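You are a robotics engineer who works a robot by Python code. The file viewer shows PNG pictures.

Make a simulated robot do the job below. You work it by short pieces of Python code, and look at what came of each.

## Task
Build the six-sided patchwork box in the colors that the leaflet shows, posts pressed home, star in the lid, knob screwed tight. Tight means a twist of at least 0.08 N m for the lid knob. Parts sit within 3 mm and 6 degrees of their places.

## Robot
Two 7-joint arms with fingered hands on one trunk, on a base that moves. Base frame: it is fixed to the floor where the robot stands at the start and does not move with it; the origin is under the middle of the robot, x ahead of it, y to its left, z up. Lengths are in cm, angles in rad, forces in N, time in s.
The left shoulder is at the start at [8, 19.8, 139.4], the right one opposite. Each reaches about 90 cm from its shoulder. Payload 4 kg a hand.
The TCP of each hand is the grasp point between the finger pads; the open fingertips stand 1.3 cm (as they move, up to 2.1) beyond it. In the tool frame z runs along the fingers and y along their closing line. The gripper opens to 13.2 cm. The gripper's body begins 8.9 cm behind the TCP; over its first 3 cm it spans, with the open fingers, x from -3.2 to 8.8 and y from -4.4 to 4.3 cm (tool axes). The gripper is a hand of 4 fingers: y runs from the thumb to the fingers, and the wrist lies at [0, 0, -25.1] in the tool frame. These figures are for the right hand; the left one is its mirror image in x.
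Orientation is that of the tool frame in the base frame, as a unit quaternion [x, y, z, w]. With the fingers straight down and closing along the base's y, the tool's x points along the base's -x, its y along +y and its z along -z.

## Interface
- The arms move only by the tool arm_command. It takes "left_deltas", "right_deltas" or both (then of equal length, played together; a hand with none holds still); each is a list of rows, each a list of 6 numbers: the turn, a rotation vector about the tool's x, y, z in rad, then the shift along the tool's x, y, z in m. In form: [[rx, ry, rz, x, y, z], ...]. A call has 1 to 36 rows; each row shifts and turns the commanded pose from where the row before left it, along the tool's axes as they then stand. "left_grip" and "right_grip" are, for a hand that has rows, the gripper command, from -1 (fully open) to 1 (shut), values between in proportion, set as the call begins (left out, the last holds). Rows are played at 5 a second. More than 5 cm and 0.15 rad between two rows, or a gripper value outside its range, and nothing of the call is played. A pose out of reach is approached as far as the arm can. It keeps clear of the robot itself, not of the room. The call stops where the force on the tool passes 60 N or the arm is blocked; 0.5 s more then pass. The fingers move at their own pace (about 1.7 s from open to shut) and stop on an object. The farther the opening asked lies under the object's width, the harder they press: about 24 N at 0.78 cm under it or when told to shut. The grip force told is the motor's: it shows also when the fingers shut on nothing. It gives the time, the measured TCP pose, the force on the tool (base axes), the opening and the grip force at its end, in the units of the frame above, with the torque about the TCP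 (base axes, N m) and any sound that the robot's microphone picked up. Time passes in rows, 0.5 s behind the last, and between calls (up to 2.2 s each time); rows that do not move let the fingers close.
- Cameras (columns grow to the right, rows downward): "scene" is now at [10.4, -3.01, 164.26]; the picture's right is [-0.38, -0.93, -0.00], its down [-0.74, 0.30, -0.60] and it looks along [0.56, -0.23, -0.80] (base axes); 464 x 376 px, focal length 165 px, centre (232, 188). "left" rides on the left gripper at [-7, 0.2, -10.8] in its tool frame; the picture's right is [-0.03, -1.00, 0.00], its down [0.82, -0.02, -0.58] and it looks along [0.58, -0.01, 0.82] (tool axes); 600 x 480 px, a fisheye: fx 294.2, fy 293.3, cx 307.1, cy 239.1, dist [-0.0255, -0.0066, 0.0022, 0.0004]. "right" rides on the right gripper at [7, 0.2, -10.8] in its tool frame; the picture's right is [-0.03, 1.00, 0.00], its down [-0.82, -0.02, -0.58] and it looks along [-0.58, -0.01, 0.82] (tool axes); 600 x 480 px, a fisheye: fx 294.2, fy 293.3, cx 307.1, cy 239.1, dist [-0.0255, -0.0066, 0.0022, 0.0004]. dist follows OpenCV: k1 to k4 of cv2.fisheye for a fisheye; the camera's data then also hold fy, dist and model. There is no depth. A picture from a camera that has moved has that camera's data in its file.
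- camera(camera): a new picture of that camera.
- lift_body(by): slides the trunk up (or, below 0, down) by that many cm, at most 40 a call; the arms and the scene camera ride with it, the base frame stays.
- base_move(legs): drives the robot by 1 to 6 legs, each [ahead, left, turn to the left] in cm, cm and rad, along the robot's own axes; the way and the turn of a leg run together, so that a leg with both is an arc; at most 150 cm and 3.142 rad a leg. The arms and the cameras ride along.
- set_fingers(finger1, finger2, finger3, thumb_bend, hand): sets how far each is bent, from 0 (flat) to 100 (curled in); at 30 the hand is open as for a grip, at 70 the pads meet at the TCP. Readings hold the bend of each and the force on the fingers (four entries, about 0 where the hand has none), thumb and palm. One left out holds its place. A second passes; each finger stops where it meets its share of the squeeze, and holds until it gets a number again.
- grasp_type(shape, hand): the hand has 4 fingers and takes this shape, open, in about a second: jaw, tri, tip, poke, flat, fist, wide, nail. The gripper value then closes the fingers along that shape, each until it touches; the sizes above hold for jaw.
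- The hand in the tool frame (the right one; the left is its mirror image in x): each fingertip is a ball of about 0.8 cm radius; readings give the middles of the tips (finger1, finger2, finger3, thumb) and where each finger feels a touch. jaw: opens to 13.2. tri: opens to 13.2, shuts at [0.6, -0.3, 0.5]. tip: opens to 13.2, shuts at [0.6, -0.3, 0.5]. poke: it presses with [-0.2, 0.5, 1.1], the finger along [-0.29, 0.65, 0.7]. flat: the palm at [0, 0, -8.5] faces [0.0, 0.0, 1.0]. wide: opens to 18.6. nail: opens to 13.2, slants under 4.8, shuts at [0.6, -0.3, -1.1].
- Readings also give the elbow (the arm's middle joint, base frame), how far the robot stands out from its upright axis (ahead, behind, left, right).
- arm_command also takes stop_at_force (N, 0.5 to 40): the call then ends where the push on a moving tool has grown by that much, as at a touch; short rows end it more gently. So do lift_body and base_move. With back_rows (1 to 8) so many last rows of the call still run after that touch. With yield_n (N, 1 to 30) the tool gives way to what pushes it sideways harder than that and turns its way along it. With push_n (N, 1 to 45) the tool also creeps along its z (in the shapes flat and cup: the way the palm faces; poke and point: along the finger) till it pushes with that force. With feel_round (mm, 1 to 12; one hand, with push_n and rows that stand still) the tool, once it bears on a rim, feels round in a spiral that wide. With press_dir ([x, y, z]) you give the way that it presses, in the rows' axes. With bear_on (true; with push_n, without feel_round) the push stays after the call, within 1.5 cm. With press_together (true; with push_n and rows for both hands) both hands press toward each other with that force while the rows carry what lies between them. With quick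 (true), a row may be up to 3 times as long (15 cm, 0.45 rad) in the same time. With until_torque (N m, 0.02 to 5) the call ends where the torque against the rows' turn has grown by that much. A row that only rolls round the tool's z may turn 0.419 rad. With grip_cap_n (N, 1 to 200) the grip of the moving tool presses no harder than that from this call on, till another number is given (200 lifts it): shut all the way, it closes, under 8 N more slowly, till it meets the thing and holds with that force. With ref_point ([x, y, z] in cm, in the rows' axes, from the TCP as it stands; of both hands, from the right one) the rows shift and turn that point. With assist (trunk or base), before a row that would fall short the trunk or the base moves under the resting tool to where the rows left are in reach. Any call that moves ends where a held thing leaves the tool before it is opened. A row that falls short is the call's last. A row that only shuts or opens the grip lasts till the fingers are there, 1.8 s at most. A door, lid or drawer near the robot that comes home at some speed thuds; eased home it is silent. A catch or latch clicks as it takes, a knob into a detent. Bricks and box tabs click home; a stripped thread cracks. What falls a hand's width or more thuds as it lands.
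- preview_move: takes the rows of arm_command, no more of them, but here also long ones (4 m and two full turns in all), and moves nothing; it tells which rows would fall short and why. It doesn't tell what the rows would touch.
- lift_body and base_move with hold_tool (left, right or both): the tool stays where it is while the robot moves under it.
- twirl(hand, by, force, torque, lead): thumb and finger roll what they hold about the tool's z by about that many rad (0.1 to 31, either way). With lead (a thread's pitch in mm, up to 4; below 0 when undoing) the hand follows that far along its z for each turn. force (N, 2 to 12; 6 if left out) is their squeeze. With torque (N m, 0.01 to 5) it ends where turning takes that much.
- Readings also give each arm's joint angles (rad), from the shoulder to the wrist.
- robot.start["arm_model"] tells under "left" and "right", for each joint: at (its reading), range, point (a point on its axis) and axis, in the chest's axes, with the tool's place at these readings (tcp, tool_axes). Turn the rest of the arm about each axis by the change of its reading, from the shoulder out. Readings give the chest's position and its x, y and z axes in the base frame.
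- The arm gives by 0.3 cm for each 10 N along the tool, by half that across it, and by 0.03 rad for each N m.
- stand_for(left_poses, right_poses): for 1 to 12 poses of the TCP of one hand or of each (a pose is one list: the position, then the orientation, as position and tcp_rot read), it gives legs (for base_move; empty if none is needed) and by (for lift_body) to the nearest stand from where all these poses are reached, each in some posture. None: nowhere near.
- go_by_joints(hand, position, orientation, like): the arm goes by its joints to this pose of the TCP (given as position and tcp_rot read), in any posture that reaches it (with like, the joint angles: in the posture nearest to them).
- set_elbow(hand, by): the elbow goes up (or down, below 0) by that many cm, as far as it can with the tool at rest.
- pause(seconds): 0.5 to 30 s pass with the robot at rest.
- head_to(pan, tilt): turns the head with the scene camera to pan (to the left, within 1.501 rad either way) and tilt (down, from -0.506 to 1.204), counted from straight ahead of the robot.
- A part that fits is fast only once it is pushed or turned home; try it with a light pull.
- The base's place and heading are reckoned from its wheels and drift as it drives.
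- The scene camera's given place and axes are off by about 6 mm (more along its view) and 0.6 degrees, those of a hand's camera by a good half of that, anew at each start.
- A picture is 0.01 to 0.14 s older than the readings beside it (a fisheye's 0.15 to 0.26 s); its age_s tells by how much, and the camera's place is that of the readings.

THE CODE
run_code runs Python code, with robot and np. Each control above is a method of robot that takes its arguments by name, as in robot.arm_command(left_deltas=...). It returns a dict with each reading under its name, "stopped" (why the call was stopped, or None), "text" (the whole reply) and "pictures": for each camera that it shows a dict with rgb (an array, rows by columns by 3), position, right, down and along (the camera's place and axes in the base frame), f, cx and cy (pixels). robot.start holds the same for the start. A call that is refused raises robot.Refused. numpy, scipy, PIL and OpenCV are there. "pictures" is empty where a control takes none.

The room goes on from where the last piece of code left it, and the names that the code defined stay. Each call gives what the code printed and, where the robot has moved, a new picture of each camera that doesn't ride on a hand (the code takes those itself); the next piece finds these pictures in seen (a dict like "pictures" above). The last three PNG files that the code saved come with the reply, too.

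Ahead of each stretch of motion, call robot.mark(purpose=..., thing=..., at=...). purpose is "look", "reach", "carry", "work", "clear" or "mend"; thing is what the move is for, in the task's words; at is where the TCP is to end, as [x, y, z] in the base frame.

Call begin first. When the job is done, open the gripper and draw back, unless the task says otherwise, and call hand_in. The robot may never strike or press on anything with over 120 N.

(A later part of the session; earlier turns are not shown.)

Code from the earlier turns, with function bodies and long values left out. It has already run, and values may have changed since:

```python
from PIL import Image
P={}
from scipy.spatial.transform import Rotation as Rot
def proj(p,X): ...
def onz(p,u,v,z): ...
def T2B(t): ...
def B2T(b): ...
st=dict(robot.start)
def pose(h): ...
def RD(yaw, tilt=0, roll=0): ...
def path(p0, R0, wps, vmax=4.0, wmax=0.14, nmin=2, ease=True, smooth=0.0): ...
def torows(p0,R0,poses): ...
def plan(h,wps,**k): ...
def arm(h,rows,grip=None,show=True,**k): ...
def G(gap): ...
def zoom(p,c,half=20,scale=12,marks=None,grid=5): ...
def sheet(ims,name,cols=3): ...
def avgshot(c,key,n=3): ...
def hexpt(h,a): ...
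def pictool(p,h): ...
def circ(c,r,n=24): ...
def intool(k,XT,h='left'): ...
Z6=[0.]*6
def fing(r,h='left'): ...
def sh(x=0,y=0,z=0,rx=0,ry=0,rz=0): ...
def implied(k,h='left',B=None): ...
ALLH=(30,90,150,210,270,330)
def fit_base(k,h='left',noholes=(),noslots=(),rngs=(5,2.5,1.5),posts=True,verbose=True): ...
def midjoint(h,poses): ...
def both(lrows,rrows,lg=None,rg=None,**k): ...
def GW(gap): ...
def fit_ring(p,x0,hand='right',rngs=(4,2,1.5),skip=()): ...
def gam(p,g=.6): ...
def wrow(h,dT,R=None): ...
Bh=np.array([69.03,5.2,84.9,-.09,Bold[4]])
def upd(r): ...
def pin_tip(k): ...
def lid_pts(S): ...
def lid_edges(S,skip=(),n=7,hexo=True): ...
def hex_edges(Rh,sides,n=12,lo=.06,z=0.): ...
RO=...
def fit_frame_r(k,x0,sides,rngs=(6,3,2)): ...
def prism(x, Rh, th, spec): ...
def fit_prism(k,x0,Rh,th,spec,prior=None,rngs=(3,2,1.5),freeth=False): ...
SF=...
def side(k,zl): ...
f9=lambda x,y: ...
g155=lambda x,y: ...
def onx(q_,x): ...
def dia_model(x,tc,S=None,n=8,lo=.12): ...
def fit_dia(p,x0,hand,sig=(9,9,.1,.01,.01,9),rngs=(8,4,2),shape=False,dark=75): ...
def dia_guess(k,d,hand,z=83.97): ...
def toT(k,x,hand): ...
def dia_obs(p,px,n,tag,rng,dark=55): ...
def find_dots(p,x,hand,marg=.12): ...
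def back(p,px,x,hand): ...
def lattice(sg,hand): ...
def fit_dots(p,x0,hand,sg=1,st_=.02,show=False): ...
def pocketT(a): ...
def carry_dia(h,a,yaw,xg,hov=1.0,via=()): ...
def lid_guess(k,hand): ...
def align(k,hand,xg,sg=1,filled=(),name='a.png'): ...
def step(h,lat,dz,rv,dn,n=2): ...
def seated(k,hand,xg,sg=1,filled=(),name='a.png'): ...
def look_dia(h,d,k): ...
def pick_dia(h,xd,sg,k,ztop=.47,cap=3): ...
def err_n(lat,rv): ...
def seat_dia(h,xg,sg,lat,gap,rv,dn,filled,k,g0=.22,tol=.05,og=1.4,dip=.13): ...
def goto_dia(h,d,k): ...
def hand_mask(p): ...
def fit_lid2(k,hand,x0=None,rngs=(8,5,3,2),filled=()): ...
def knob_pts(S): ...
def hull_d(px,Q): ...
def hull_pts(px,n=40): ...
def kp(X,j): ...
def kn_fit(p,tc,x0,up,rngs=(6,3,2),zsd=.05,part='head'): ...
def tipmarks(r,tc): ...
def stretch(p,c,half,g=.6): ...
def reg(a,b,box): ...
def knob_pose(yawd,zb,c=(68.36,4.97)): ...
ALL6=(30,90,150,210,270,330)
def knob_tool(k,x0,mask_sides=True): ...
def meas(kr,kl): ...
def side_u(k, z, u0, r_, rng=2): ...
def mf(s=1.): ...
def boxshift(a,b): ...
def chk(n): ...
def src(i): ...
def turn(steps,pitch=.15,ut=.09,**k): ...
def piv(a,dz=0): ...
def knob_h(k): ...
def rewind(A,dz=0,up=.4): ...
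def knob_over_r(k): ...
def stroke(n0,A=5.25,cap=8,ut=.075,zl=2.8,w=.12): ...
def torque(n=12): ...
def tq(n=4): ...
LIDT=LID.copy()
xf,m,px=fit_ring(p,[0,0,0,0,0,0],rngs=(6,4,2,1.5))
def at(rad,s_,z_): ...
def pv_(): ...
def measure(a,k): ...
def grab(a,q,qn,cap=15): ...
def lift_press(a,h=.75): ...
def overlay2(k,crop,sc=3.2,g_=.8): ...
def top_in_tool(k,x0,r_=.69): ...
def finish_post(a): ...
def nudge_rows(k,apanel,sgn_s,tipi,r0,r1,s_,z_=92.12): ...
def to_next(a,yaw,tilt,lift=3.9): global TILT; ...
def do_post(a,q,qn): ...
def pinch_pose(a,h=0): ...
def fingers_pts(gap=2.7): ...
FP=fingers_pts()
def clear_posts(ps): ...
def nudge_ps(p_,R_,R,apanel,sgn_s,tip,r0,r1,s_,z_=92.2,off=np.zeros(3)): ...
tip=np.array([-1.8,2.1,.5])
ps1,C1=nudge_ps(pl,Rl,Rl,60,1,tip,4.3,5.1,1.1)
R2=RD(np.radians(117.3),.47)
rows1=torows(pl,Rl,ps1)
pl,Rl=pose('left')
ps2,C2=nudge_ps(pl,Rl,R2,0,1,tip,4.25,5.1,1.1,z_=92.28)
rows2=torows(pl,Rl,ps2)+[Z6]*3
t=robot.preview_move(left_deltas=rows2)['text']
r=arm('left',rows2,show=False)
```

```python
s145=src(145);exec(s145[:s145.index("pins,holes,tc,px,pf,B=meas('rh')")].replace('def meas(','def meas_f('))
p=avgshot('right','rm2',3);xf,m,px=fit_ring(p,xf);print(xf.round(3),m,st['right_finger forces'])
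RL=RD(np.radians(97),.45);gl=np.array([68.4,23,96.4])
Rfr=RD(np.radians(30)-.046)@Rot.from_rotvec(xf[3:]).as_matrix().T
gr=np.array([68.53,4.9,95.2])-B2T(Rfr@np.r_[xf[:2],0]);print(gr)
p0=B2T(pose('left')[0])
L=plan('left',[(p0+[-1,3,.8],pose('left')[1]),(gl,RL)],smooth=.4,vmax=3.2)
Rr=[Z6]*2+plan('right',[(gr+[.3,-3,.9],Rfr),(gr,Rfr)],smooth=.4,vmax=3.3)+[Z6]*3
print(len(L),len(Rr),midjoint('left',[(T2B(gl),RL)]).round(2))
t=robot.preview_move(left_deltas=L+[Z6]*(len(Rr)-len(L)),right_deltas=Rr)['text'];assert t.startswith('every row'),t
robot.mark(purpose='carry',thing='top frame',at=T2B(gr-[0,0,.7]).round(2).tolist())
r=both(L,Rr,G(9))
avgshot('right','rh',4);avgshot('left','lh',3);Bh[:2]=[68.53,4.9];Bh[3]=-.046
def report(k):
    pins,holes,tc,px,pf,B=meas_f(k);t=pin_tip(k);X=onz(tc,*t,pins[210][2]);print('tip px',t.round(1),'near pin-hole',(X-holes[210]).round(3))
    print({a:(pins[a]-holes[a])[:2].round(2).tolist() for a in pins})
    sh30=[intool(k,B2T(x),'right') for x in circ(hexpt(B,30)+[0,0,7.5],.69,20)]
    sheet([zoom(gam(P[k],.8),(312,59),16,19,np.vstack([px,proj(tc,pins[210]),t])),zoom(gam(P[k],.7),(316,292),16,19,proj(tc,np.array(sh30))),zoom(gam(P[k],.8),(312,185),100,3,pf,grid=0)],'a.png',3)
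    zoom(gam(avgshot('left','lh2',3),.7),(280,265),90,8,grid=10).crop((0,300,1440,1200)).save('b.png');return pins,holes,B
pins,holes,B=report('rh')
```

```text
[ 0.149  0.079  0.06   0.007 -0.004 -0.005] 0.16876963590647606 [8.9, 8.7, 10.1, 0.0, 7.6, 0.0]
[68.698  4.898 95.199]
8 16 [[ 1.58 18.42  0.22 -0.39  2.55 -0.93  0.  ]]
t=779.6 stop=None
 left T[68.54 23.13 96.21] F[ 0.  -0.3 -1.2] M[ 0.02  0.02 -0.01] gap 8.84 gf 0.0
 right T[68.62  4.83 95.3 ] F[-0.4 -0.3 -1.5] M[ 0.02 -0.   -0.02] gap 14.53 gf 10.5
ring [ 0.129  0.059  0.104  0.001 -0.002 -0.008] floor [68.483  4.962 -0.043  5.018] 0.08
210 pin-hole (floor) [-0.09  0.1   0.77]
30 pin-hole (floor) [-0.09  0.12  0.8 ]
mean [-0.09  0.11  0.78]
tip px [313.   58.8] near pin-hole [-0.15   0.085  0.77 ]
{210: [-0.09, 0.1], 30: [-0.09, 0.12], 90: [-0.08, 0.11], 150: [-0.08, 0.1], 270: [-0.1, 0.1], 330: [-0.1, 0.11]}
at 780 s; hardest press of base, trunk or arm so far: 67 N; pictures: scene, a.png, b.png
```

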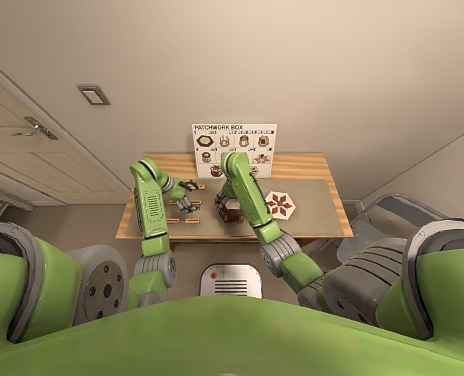

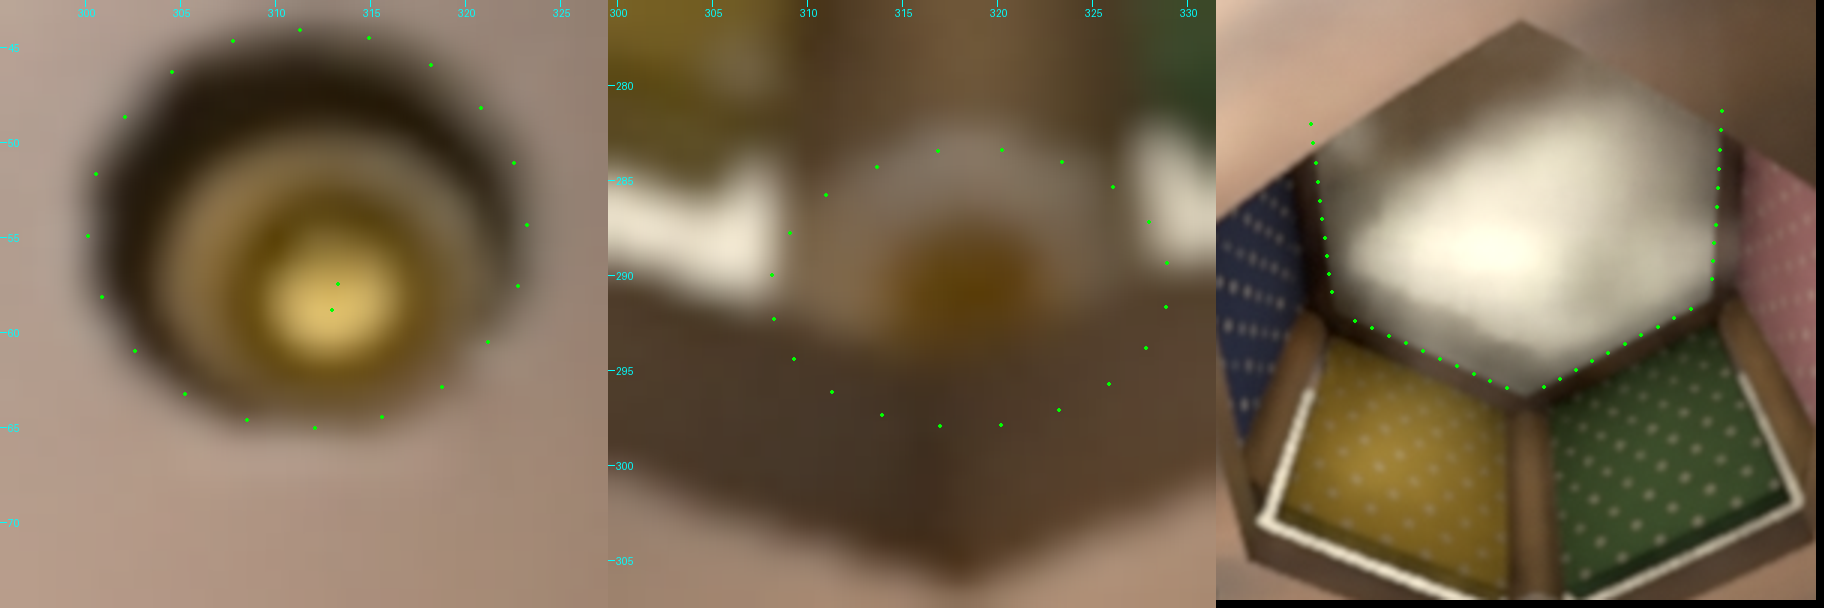

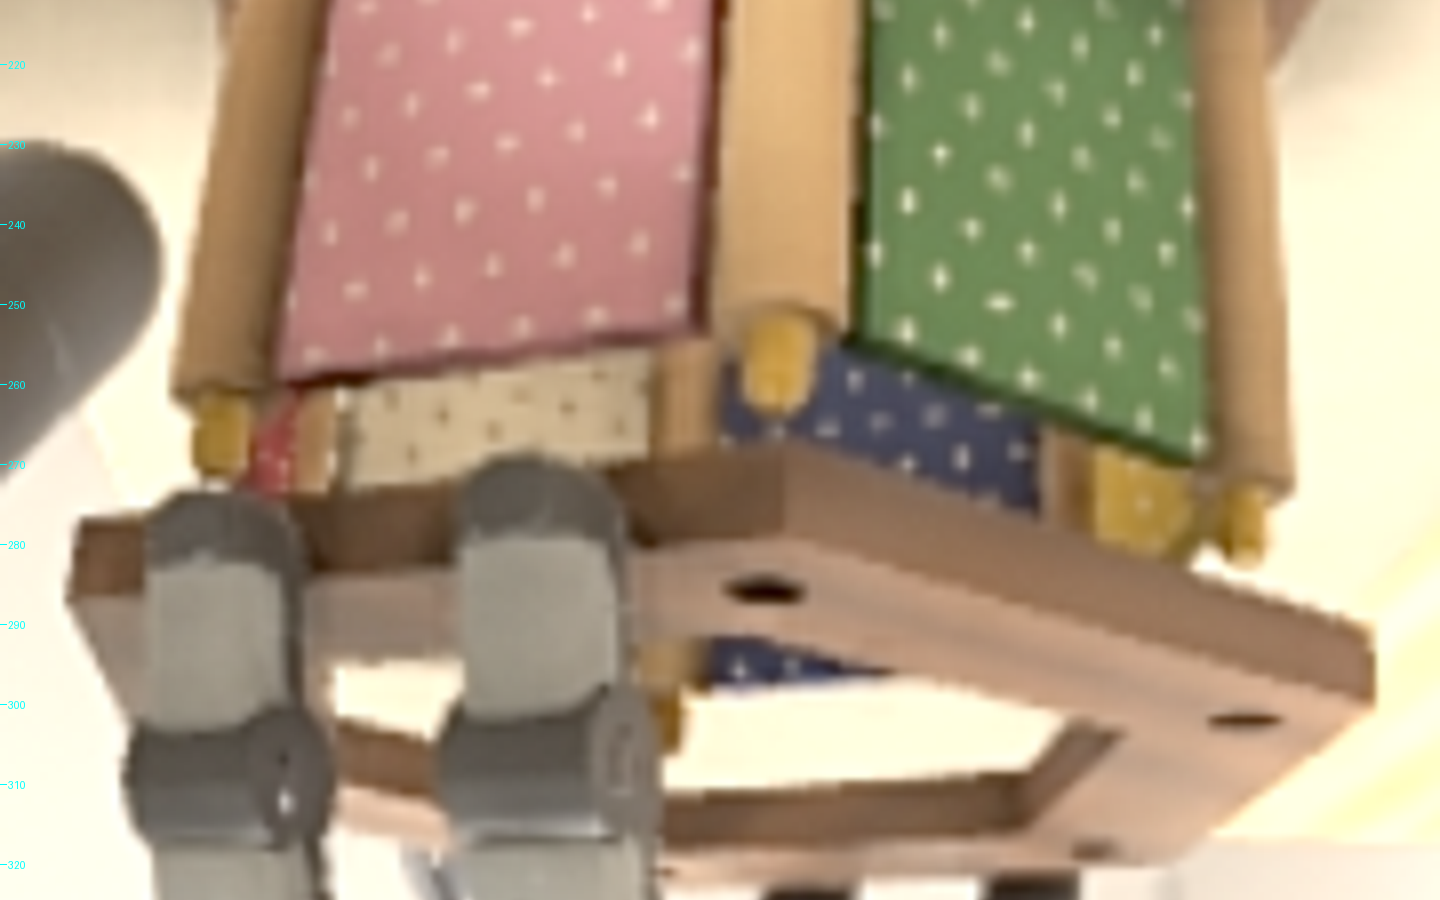

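```python
r=arm('right',[sh(-.07,.045,.15),sh(-.05,.03,.2),sh(-.015,.01,.17)]+[Z6]*4,stop_at_force=1.5,show=False);print(B2T(r['right_position']),r.get('right_mean force'),r['stopped'])
avgshot('right','rh',4);pins,holes,B=report('rh')
```

```text
[68.666  5.077 94.81 ] [-0.09, -0.12, -0.65] None
ring [ 0.133  0.066  0.102  0.003 -0.002 -0.007] floor [68.44   5.082 -0.048  5.032] 0.1
210 pin-hole (floor) [-0.01  0.15  0.14]
30 pin-hole (floor) [-0.01  0.14  0.17]
mean [-0.01  0.14  0.15]
tip px [313.6  54.9] near pin-hole [0.008 0.086 0.143]
{210: [-0.01, 0.15], 30: [-0.01, 0.14], 90: [-0.01, 0.14], 150: [-0.01, 0.14], 270: [-0.01, 0.14], 330: [-0.01, 0.14]}
at 781 s; hardest press of base, trunk or arm so far: 67 N; pictures: scene, a.png, b.png
```

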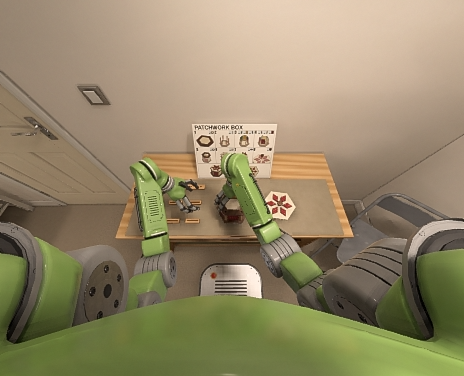

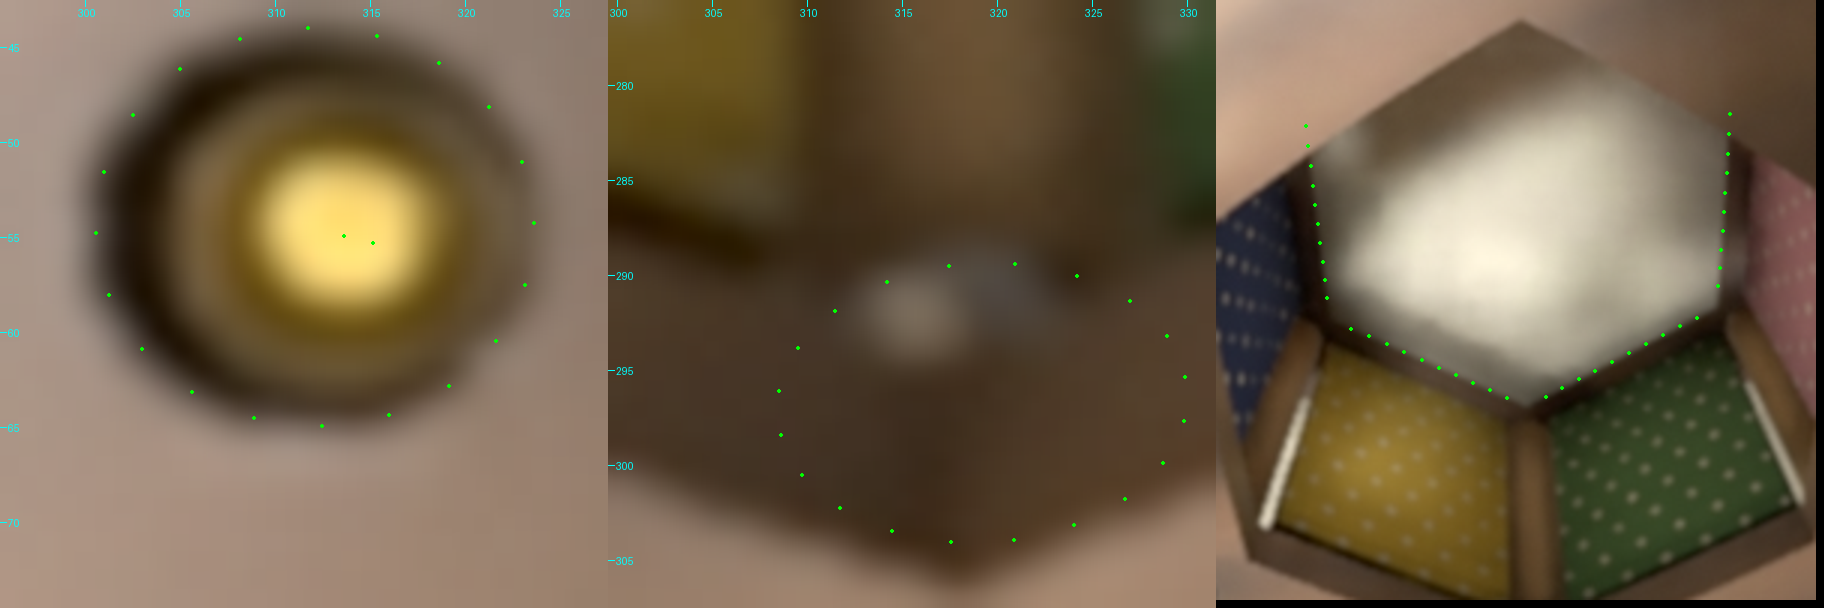

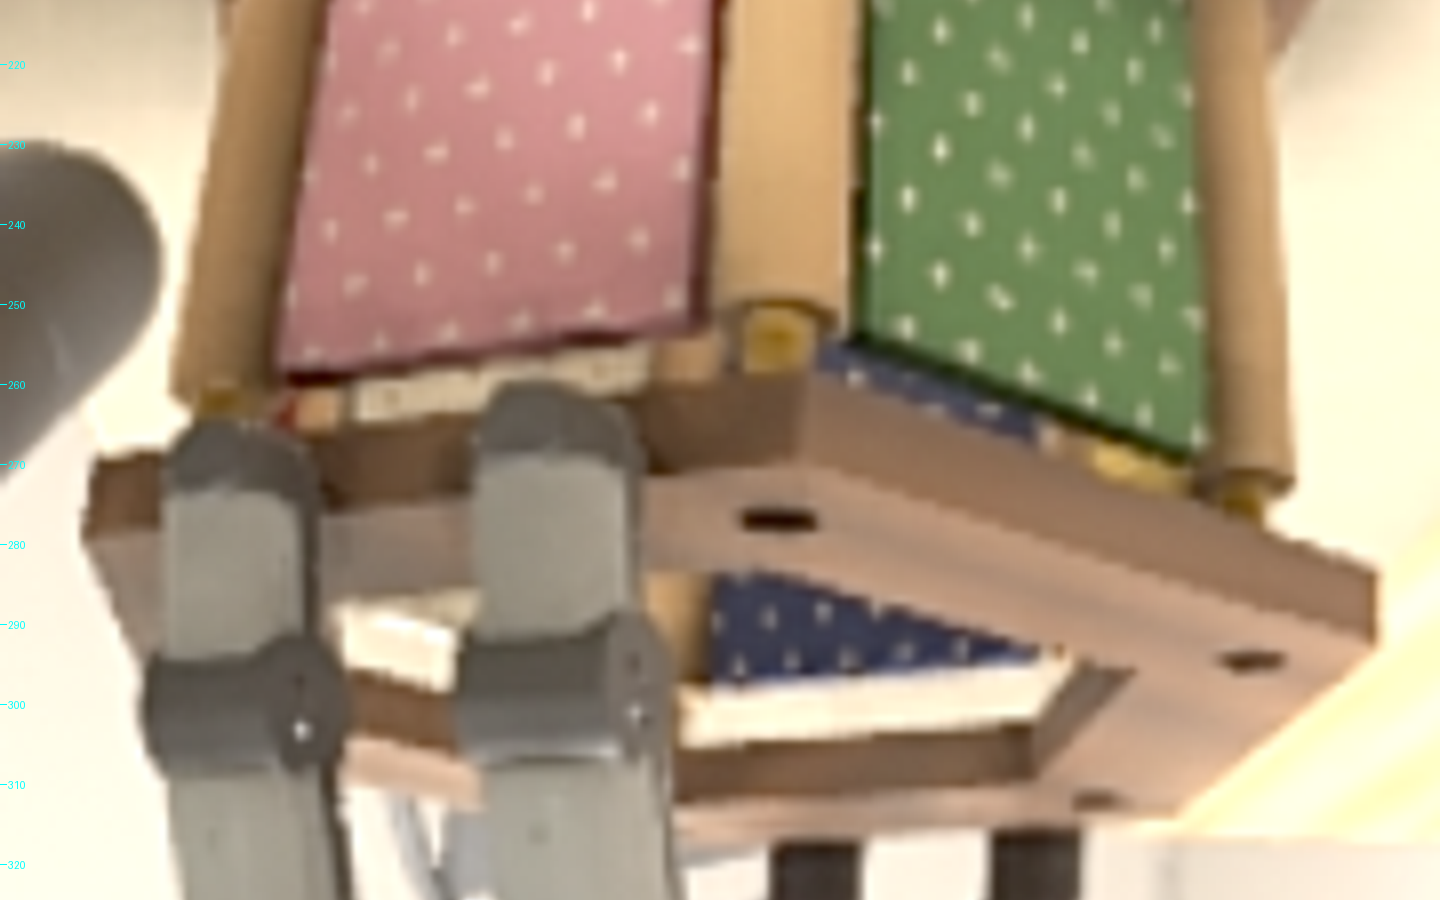

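```python
r=arm('right',[sh(0,.06,.04),sh(0,.04,.03)]+[Z6]*4,stop_at_force=1.5,show=False);print(B2T(r['right_position']),r.get('right_mean force'),r['stopped'])
avgshot('right','rh',4);pins,holes,B=report('rh')
```

```text
[68.59   5.208 94.68 ] [0.07, -0.06, -0.68] None
ring [ 0.132  0.057  0.107  0.001 -0.003 -0.008] floor [68.535  4.949 -0.046  5.032] 0.07
210 pin-hole (floor) [-0.05 -0.07  0.11]
30 pin-hole (floor) [-0.05 -0.07  0.16]
mean [-0.05 -0.07  0.14]
tip px [309.5  55.7] near pin-hole [-0.021 -0.06   0.112]
{210: [-0.05, -0.07], 30: [-0.05, -0.07], 90: [-0.05, -0.07], 150: [-0.05, -0.07], 270: [-0.05, -0.07], 330: [-0.05, -0.07]}
at 783 s; hardest press of base, trunk or arm so far: 67 N; pictures: scene, a.png, b.png
```

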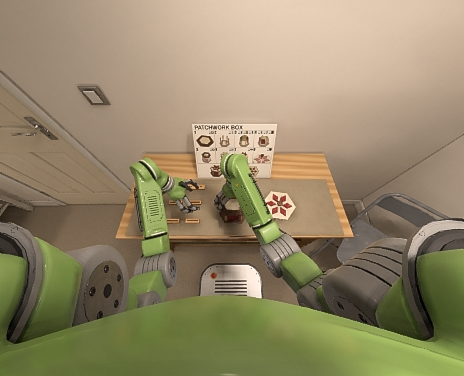

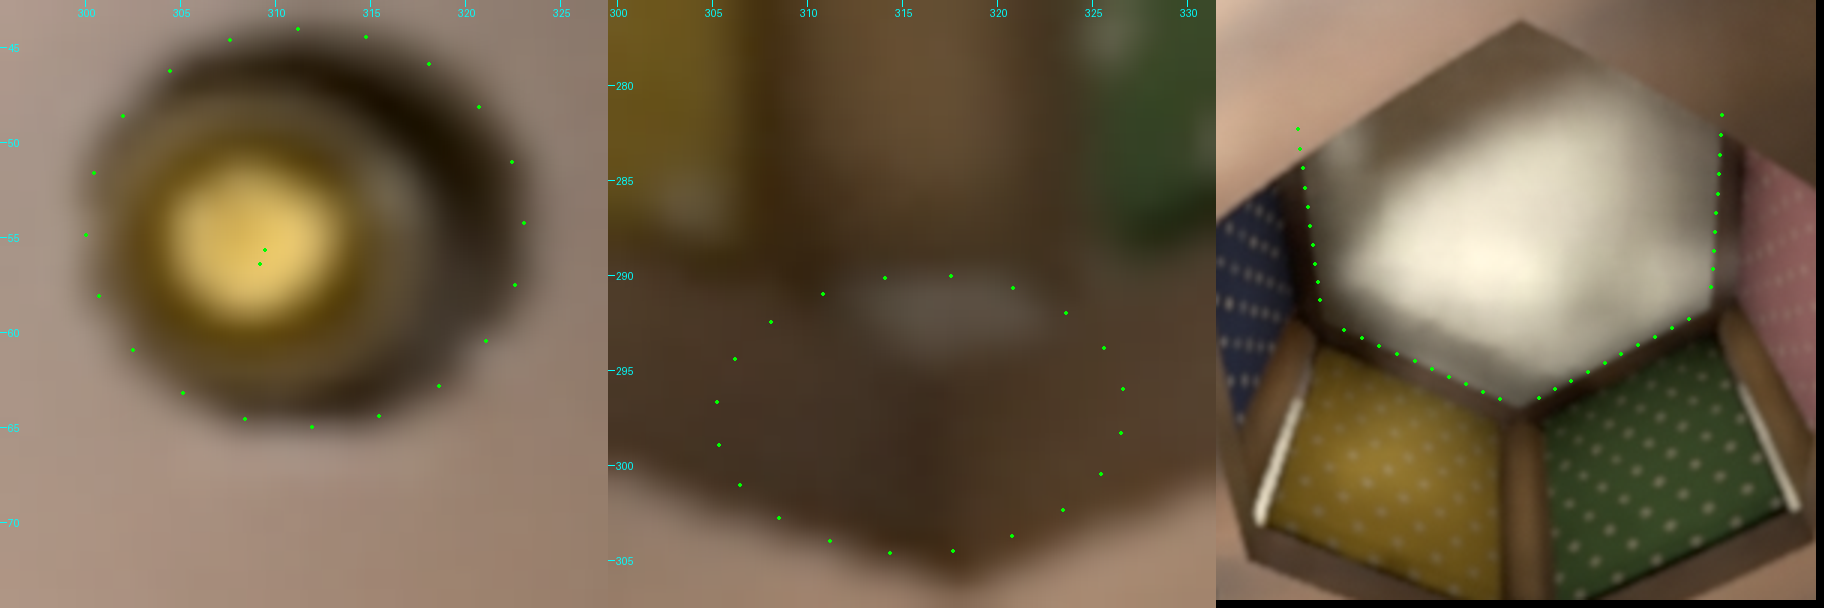

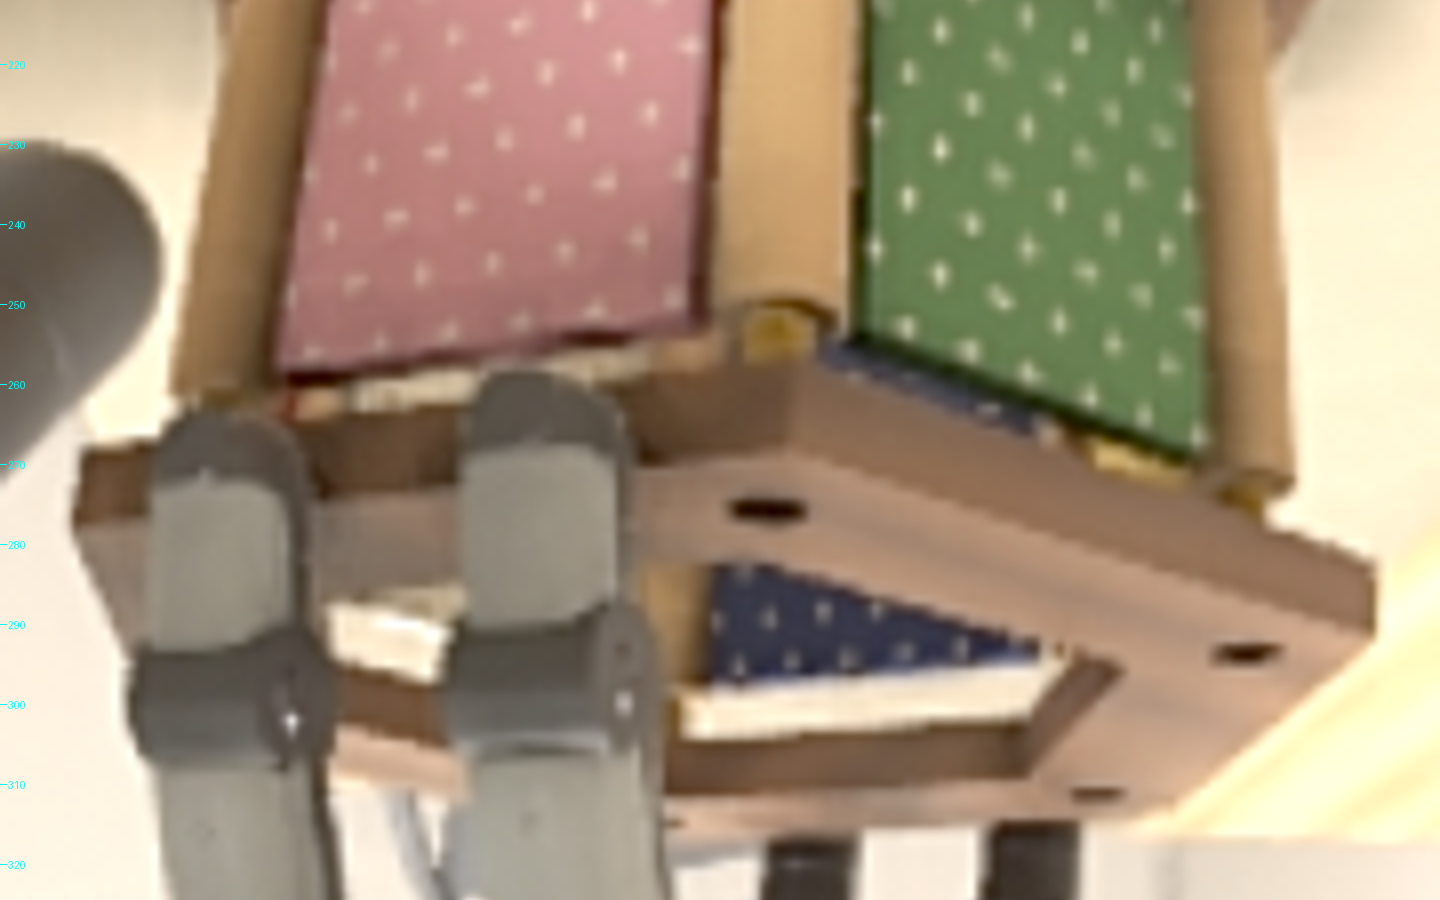

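```python
robot.mark(purpose='clear',thing='top frame',at=list(st['right_position']))
r=arm('right',[sh(-.01,-.04,.12)]+[Z6]*4,GW(16.4),show=False);print(B2T(r['right_position']),r.get('right_mean force'),r['right_finger_gap'],r['right_finger forces'],r['stopped'],r.get('heard'))
avgshot('right','rh3',3);avgshot('left','lh3',3)
xx,m,px=fit_ring(P['rh3'],xf+[0,0,1.05,0,0,0],rngs=(6,4,2,1.5));print(xx.round(3),m,'top z',st['right_position'][2]-xx[2])
sheet([zoom(gam(P['lh3'],.7),(280,240),90,5,grid=0),Image.fromarray(gam(P['rh3'],.8)['rgb'].astype(np.uint8)).resize((900,720),Image.LANCZOS)],'a.png',2)
```

```text
[68.618  5.22  94.52 ] [-0.02, -0.03, 0.31] 16.26 [0.0, 0.0, 0.0, 0.0, 0.1, 0.0] None None
[ 0.168  0.125  1.078  0.003 -0.001 -0.013] 0.18343856669009878 top z 93.44236277518709
at 784 s; hardest press of base, trunk or arm so far: 67 N; pictures: scene, a.png
```

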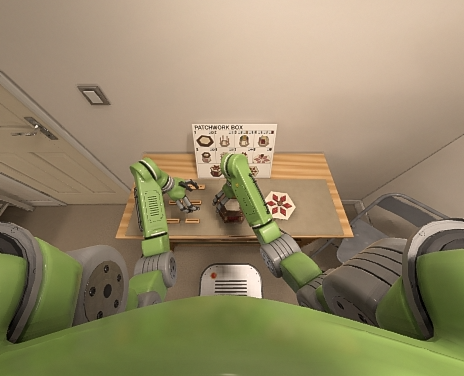

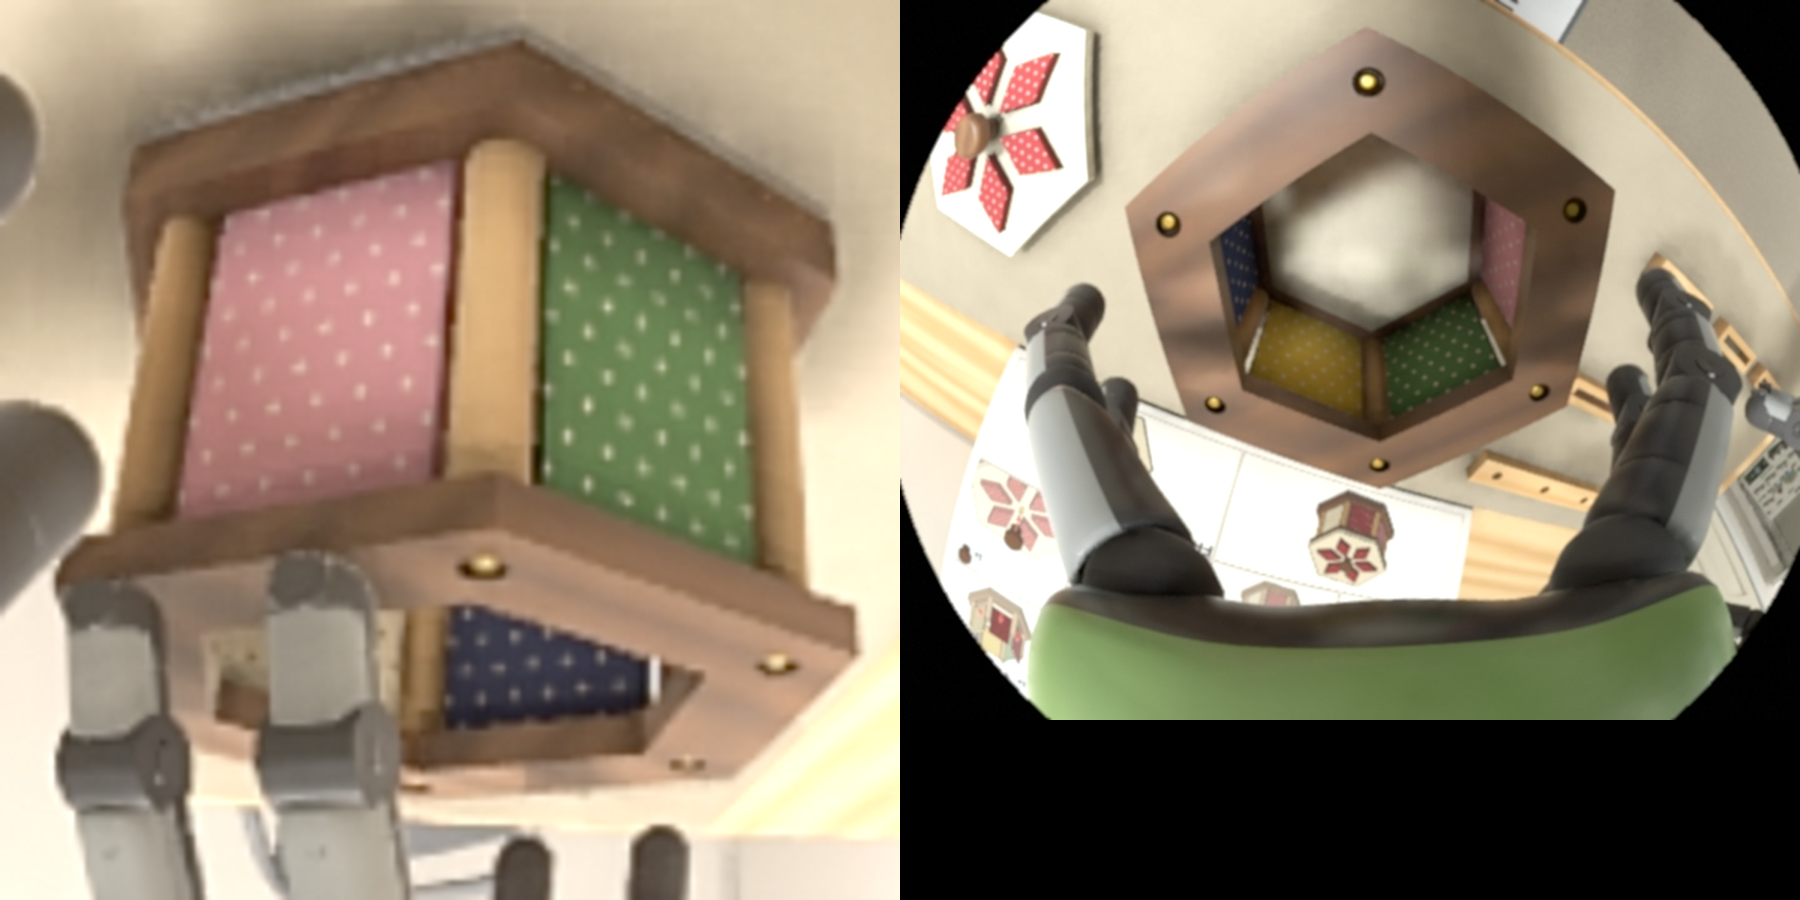

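```python
t,R=pictool(P['rh3'],'right');FR=B2T(t+R@xx[:3]);e=B2T(R@Rot.from_rotvec(xx[3:]).as_matrix()[:,0]);FA=(np.arctan2(e[1],e[0]))%(np.pi/3)-np.pi/6;print('frame',FR.round(3),round(FA,3))
KP=np.array([1.82,.08,.55]);LID=LIDT.copy();Rg=RD(np.radians(27));g=np.r_[LID[:2],LID[2]+2.6]-B2T(Rg@np.r_[KP[:2],0])
robot.mark(purpose='reach',thing='lid',at=T2B(g).round(2).tolist())
r=arm('right',[wrow('right',[0,0,.7]),wrow('right',[0,-.2,1.2]),wrow('right',[0,-.6,1.2])],show=False)
p0=B2T(pose('right')[0])
rows=plan('right',[(np.r_[g[0],g[1]+2,p0[2]],Rg),(g+[0,0,5],Rg),(g+[0,0,2.4],Rg)],smooth=.5,vmax=3.2)+[Z6]*3
t=robot.preview_move(right_deltas=rows)['text'];assert t.startswith('every row'),t
r=arm('right',rows,GW(4.0),show=False);print(r['stopped'],B2T(r['right_position']),r['right_finger_gap'],r['right_fingertips'])
p=avgshot('right','rn0',4);p['hand_name']='right';xl,sd,ml,px,bad=fit_lid2('rn0','right',filled=ALL6);print(xl.round(3),ml,len(px))
q=avgshot('left','ln0',6)
sheet([zoom(gam(p,.9),(312,200),200,2,px,grid=0),zoom(gam(q,.8),(280,235),100,4,grid=0)],'a.png',2)
```

```text
frame [68.418  5.065 93.469] -0.041
None [ 71.7   -17.797  89.59 ] 3.97 [[1.85, 2.71, 0.55], [-1.8, 2.8, 0.63], [-1.87, -2.79, 0.52], [1.82, -2.77, 0.49]]
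[ 1.923  0.039  5.1    0.001 -0.004  0.112] 0.04966978838049503 58
at 788 s; hardest press of base, trunk or arm so far: 67 N; pictures: scene, a.png
```

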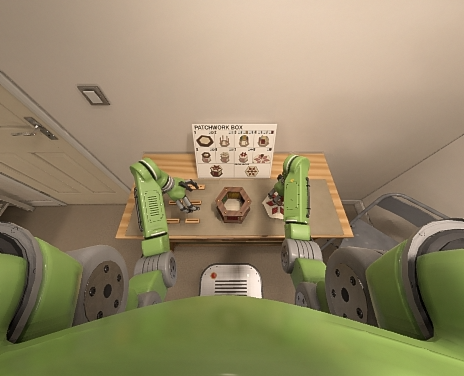

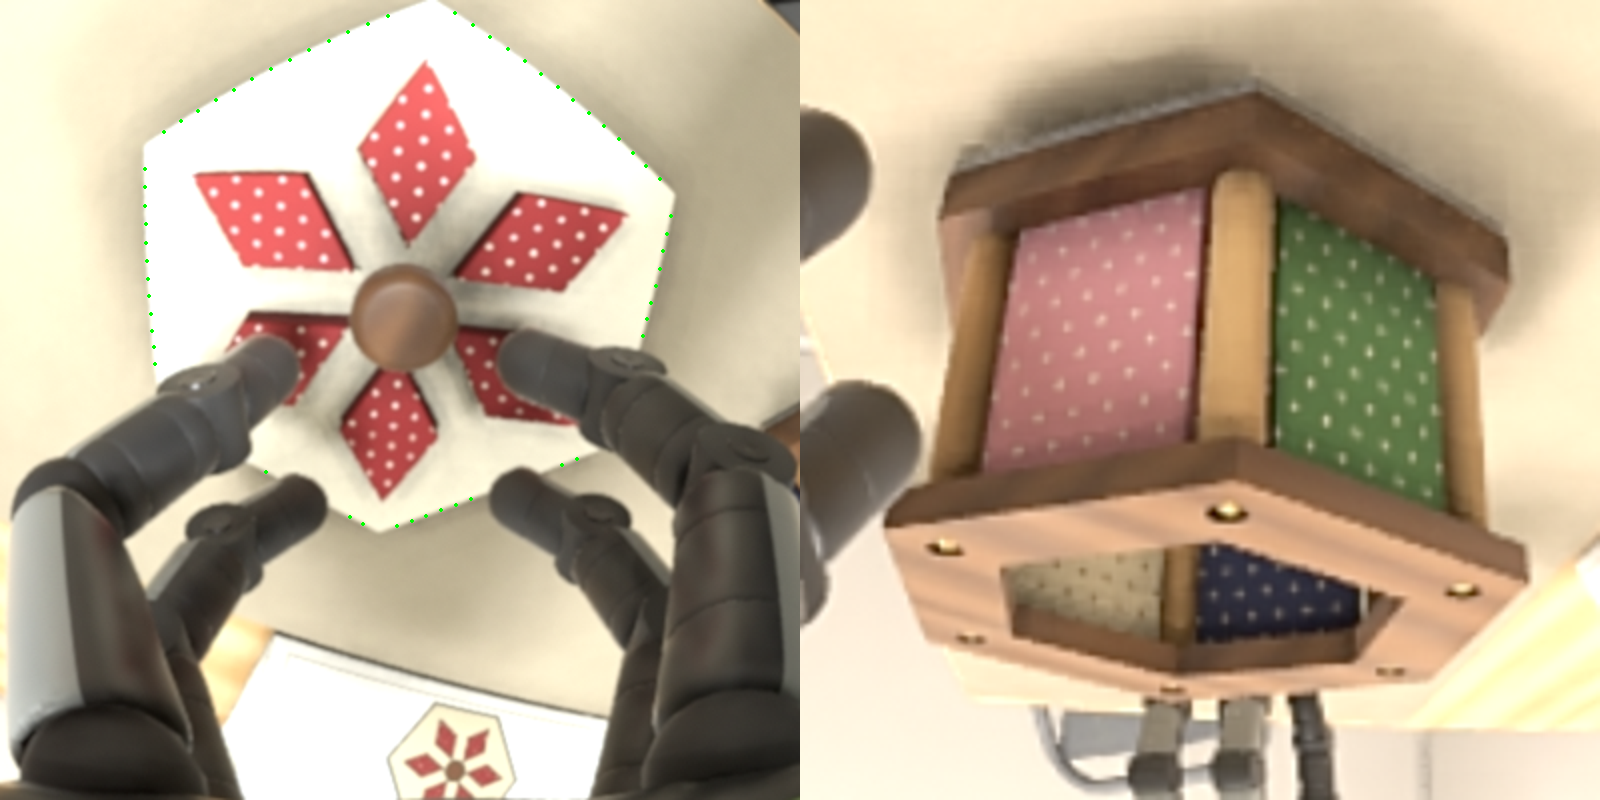

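```python
d=xl[:3]-[1.81,.08,2.62]
r=arm('right',[sh(*(d*f)) for f in(.3,.35,.25,.1)]+[Z6]*2,show=False);print(r['right_finger forces'])
p=avgshot('right','rn1',3);p['hand_name']='right';xl,sd,ml,px,bad=fit_lid2('rn1','right',filled=ALL6);print(xl.round(3),ml,len(px))
d=xl[:3]-[1.81,.08,2.62];assert np.abs(d).max()<.4
r=arm('right',[sh(*d) if np.linalg.norm(d)>.1 else Z6]+[Z6]*7,1,show=False,grip_cap_n=13)
if r['right_finger forces'][0]<8: r=upd(robot.pause(seconds=.6))
fing(r,'right');print(r.get('right_mean force'))
SF0=[((90,0),(30,0),.05,.95,14),((90,1),(30,1),.05,.9,14),((90,0),(150,0),.05,.95,14),((90,1),(150,1),.05,.85,12),((30,0),(30,1),.25,.75,4),((90,0),(90,1),.25,.75,4),((150,0),(150,1),.25,.75,4),((30,0),(330,0),.05,.4,5),((150,0),(210,0),.05,.9,8)]
xF0,sF,mF,pF=fit_prism('ln0',[68.45,5.05,93.43,-.043],RO,1.02,SF0,rngs=(5,3,2,1.5),prior=lambda x:[(x[2]-93.43)/.6]);print(xF0.round(3),sF.round(3),mF)
xF1,sF,mF,pF1=fit_prism('ln0',xF0[:4],RO,1.02,SF,rngs=(3,2,1.5),prior=lambda x:[(x[2]-93.43)/.6,(x[3]+.04)/.02]);print(xF1.round(3),sF.round(3),mF)
zoom(gam(P['ln0'],.7),(280,265),95,8,pF,grid=10).crop((0,400,1520,1300)).save('a.png')
```

```text
[0.1, 0.0, 0.0, 0.1, 0.1, 0.0]
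[ 1.795  0.063  2.571 -0.    -0.005  0.112] 0.04400646386255117 57
{'finger_gap': 1.37, 'finger_force': 13.1, 'bend': [64.0, 71.0, 72.0, 64.0], 'finger forces': [11.1, 0.0, 0.1, 0.0, 11.4, 0.1], 'fingertips': [[1.78, 1.82, 0.55], [-1.78, 0.48, 0.39], [-1.8, -0.47, 0.46], [1.8, -1.67, 0.49]], 'touch': [[1.86, 1.33, 0.65], None, None, [1.82, -1.16, 0.61]]}
[-0.02, -0.23, 0.1]
[68.497  5.205 93.553 -0.044  1.02 ] [0.007 0.022 0.01  0.001 0.001] 0.1590119943734759
[68.472  5.29  93.593 -0.045  1.02 ] [0.015 0.046 0.022 0.002 0.001] 0.13344152713551471
at 792 s; hardest press of base, trunk or arm so far: 67 N; pictures: scene, a.png
```

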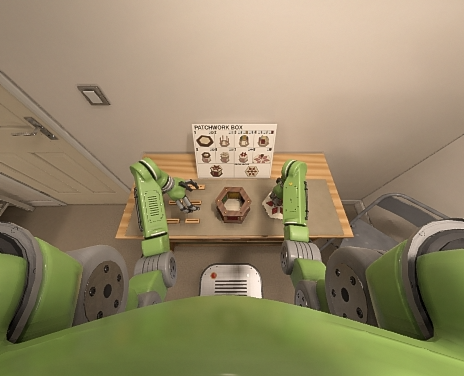

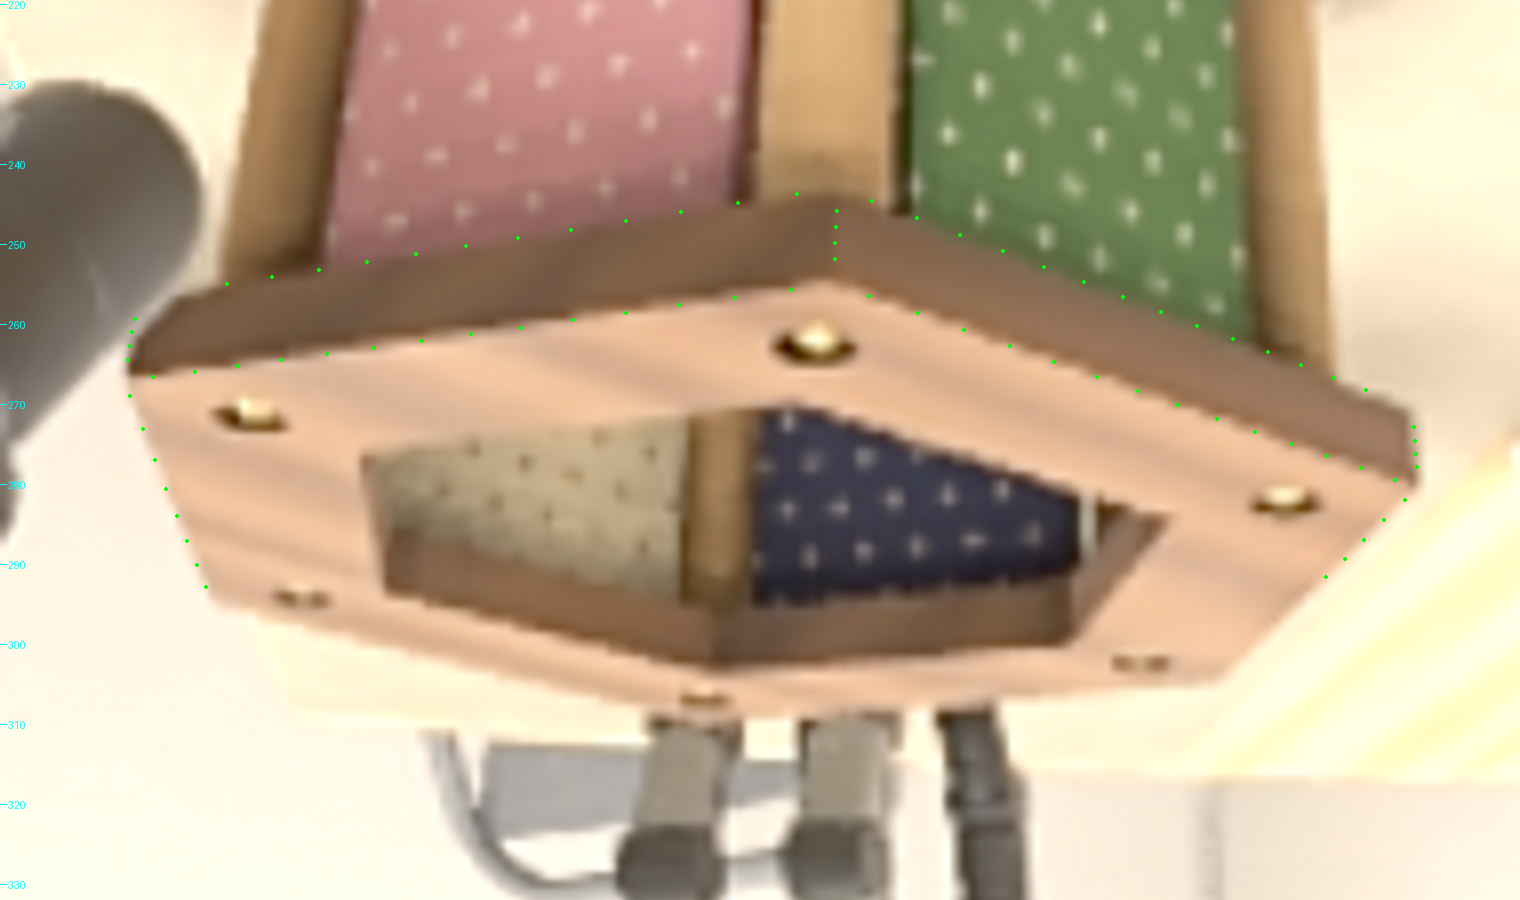

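```python
p=avgshot('right','rn2',3);p['hand_name']='right';xl,sd,ml,px,bad=fit_lid2('rn2','right',filled=ALL6);print(xl.round(3),ml,len(px))
XL=xl.copy();pr,Rr=pose('right');p0=B2T(pr)
Rt_=RD(np.radians(30)-.043)@Rot.from_rotvec(XL[3:]).as_matrix().T
g=np.array([68.46,5.0,95.72])-B2T(Rt_@XL[:3]);print(g,np.degrees(Rot.from_matrix(Rr.T@Rt_).as_rotvec()))
wps=[(p0+[0,0,2],Rr),(np.r_[p0[0]-.3,p0[1]+1,g[2]+1.2],Rt_),(g+[0,-3,1.3],Rt_),(g,Rt_)]
ps=path(pr,Rr,[(T2B(w[0]),w[1]) for w in wps],smooth=.45,vmax=2.6)
print([(round(float(np.linalg.norm(B2T(a+b@XL[:3])[:2]-[68.46,5.0])-17.5),1),round(float(B2T(a+b@XL[:3])[2]-1.75-93.45),1)) for a,b in ps])
rows=[wrow('right',[0,0,.25])]+torows(pr+[0,0,.25],Rr,ps)+[Z6]*4;t=robot.preview_move(right_deltas=rows)['text'];assert t.startswith('every row'),t
assert all(np.linalg.norm(B2T(a+b@XL[:3])[:2]-[68.46,5.0])>19.5 or B2T(a+b@XL[:3])[2]>95.65 for a,b in ps)
robot.mark(purpose='carry',thing='lid',at=T2B(g-[0,0,1.2]).round(2).tolist())
r=arm('right',rows,show=False);print(r['stopped'],B2T(r['right_position']),r.get('right_mean force'),r['right_finger forces'])
SL0=[((90,0),(30,0),.05,.95,14),((90,1),(30,1),.05,.95,14),((90,0),(150,0),.05,.95,14),((90,1),(150,1),.05,.95,14),((30,0),(30,1),.25,.75,4),((90,0),(90,1),.25,.75,4),((150,0),(150,1),.25,.75,4),((30,0),(330,0),.05,.4,5),((150,0),(210,0),.05,.9,8)]
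def lid_side(k,zl):
    avgshot('left',k,6)
    xL,sL,mL,pL=fit_prism(k,[xF0[0],xF0[1],xF0[2]+zl,xF0[3]],RO,.9,SL0,rngs=(4,3,2,1.5),freeth=True)
    print('lid',xL.round(3),sL.round(3),round(mL,2),'lid-frame',(xL-xF0)[:4].round(3))
    zoom(gam(P[k],.8),(280,275),95,8,pL,grid=10).crop((0,400,1520,1300)).save('a.png');return xL
xL=lid_side('ln1',2.25)
LID[:]=[68.46,5.0,95.7,-.043];p=avgshot('right','rn3',3);p['hand_name']='right';xl,sd,ml,px,bad=fit_lid2('rn3','right',filled=ALL6);print(xl.round(3),ml,len(px));t,R=pictool(p,'right');print(B2T(t+R@xl[:3]).round(2),B2T(R@Rot.from_rotvec(xl[3:]).as_matrix()[:,2]).round(3))
```

```text
[ 1.778  0.098  2.585  0.001 -0.004  0.107] 0.048642464051838544 59
[70.004  5.908 98.298] [ 0.075  0.123 -6.621]
[(6.1, -9.7), (6.0, -7.7), (5.8, -5.2), (5.6, -2.7), (5.4, -0.2), (4.5, 1.5), (2.2, 1.7), (-0.3, 1.7), (-2.8, 1.8), (-5.3, 1.8), (-7.7, 1.8), (-10.3, 1.8), (-12.7, 1.8), (-15.2, 1.4), (-16.8, 0.8), (-17.5, 0.5)]
None [69.995  5.948 98.   ] [0.32, 0.26, -1.32] [11.0, 0.0, 0.0, 0.0, 10.8, 0.1]
lid [68.473  5.076 95.436 -0.027  0.879] [0.009 0.029 0.011 0.002 0.007] 0.21 lid-frame [-0.024 -0.129  1.883  0.017]
[ 1.767  0.077  2.631  0.001 -0.002  0.083] 0.0747802612007935 40
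[68.52  4.94 95.49] [ 0.003 -0.006 -1.   ]
at 796 s; hardest press of base, trunk or arm so far: 67 N; pictures: scene, a.png
```

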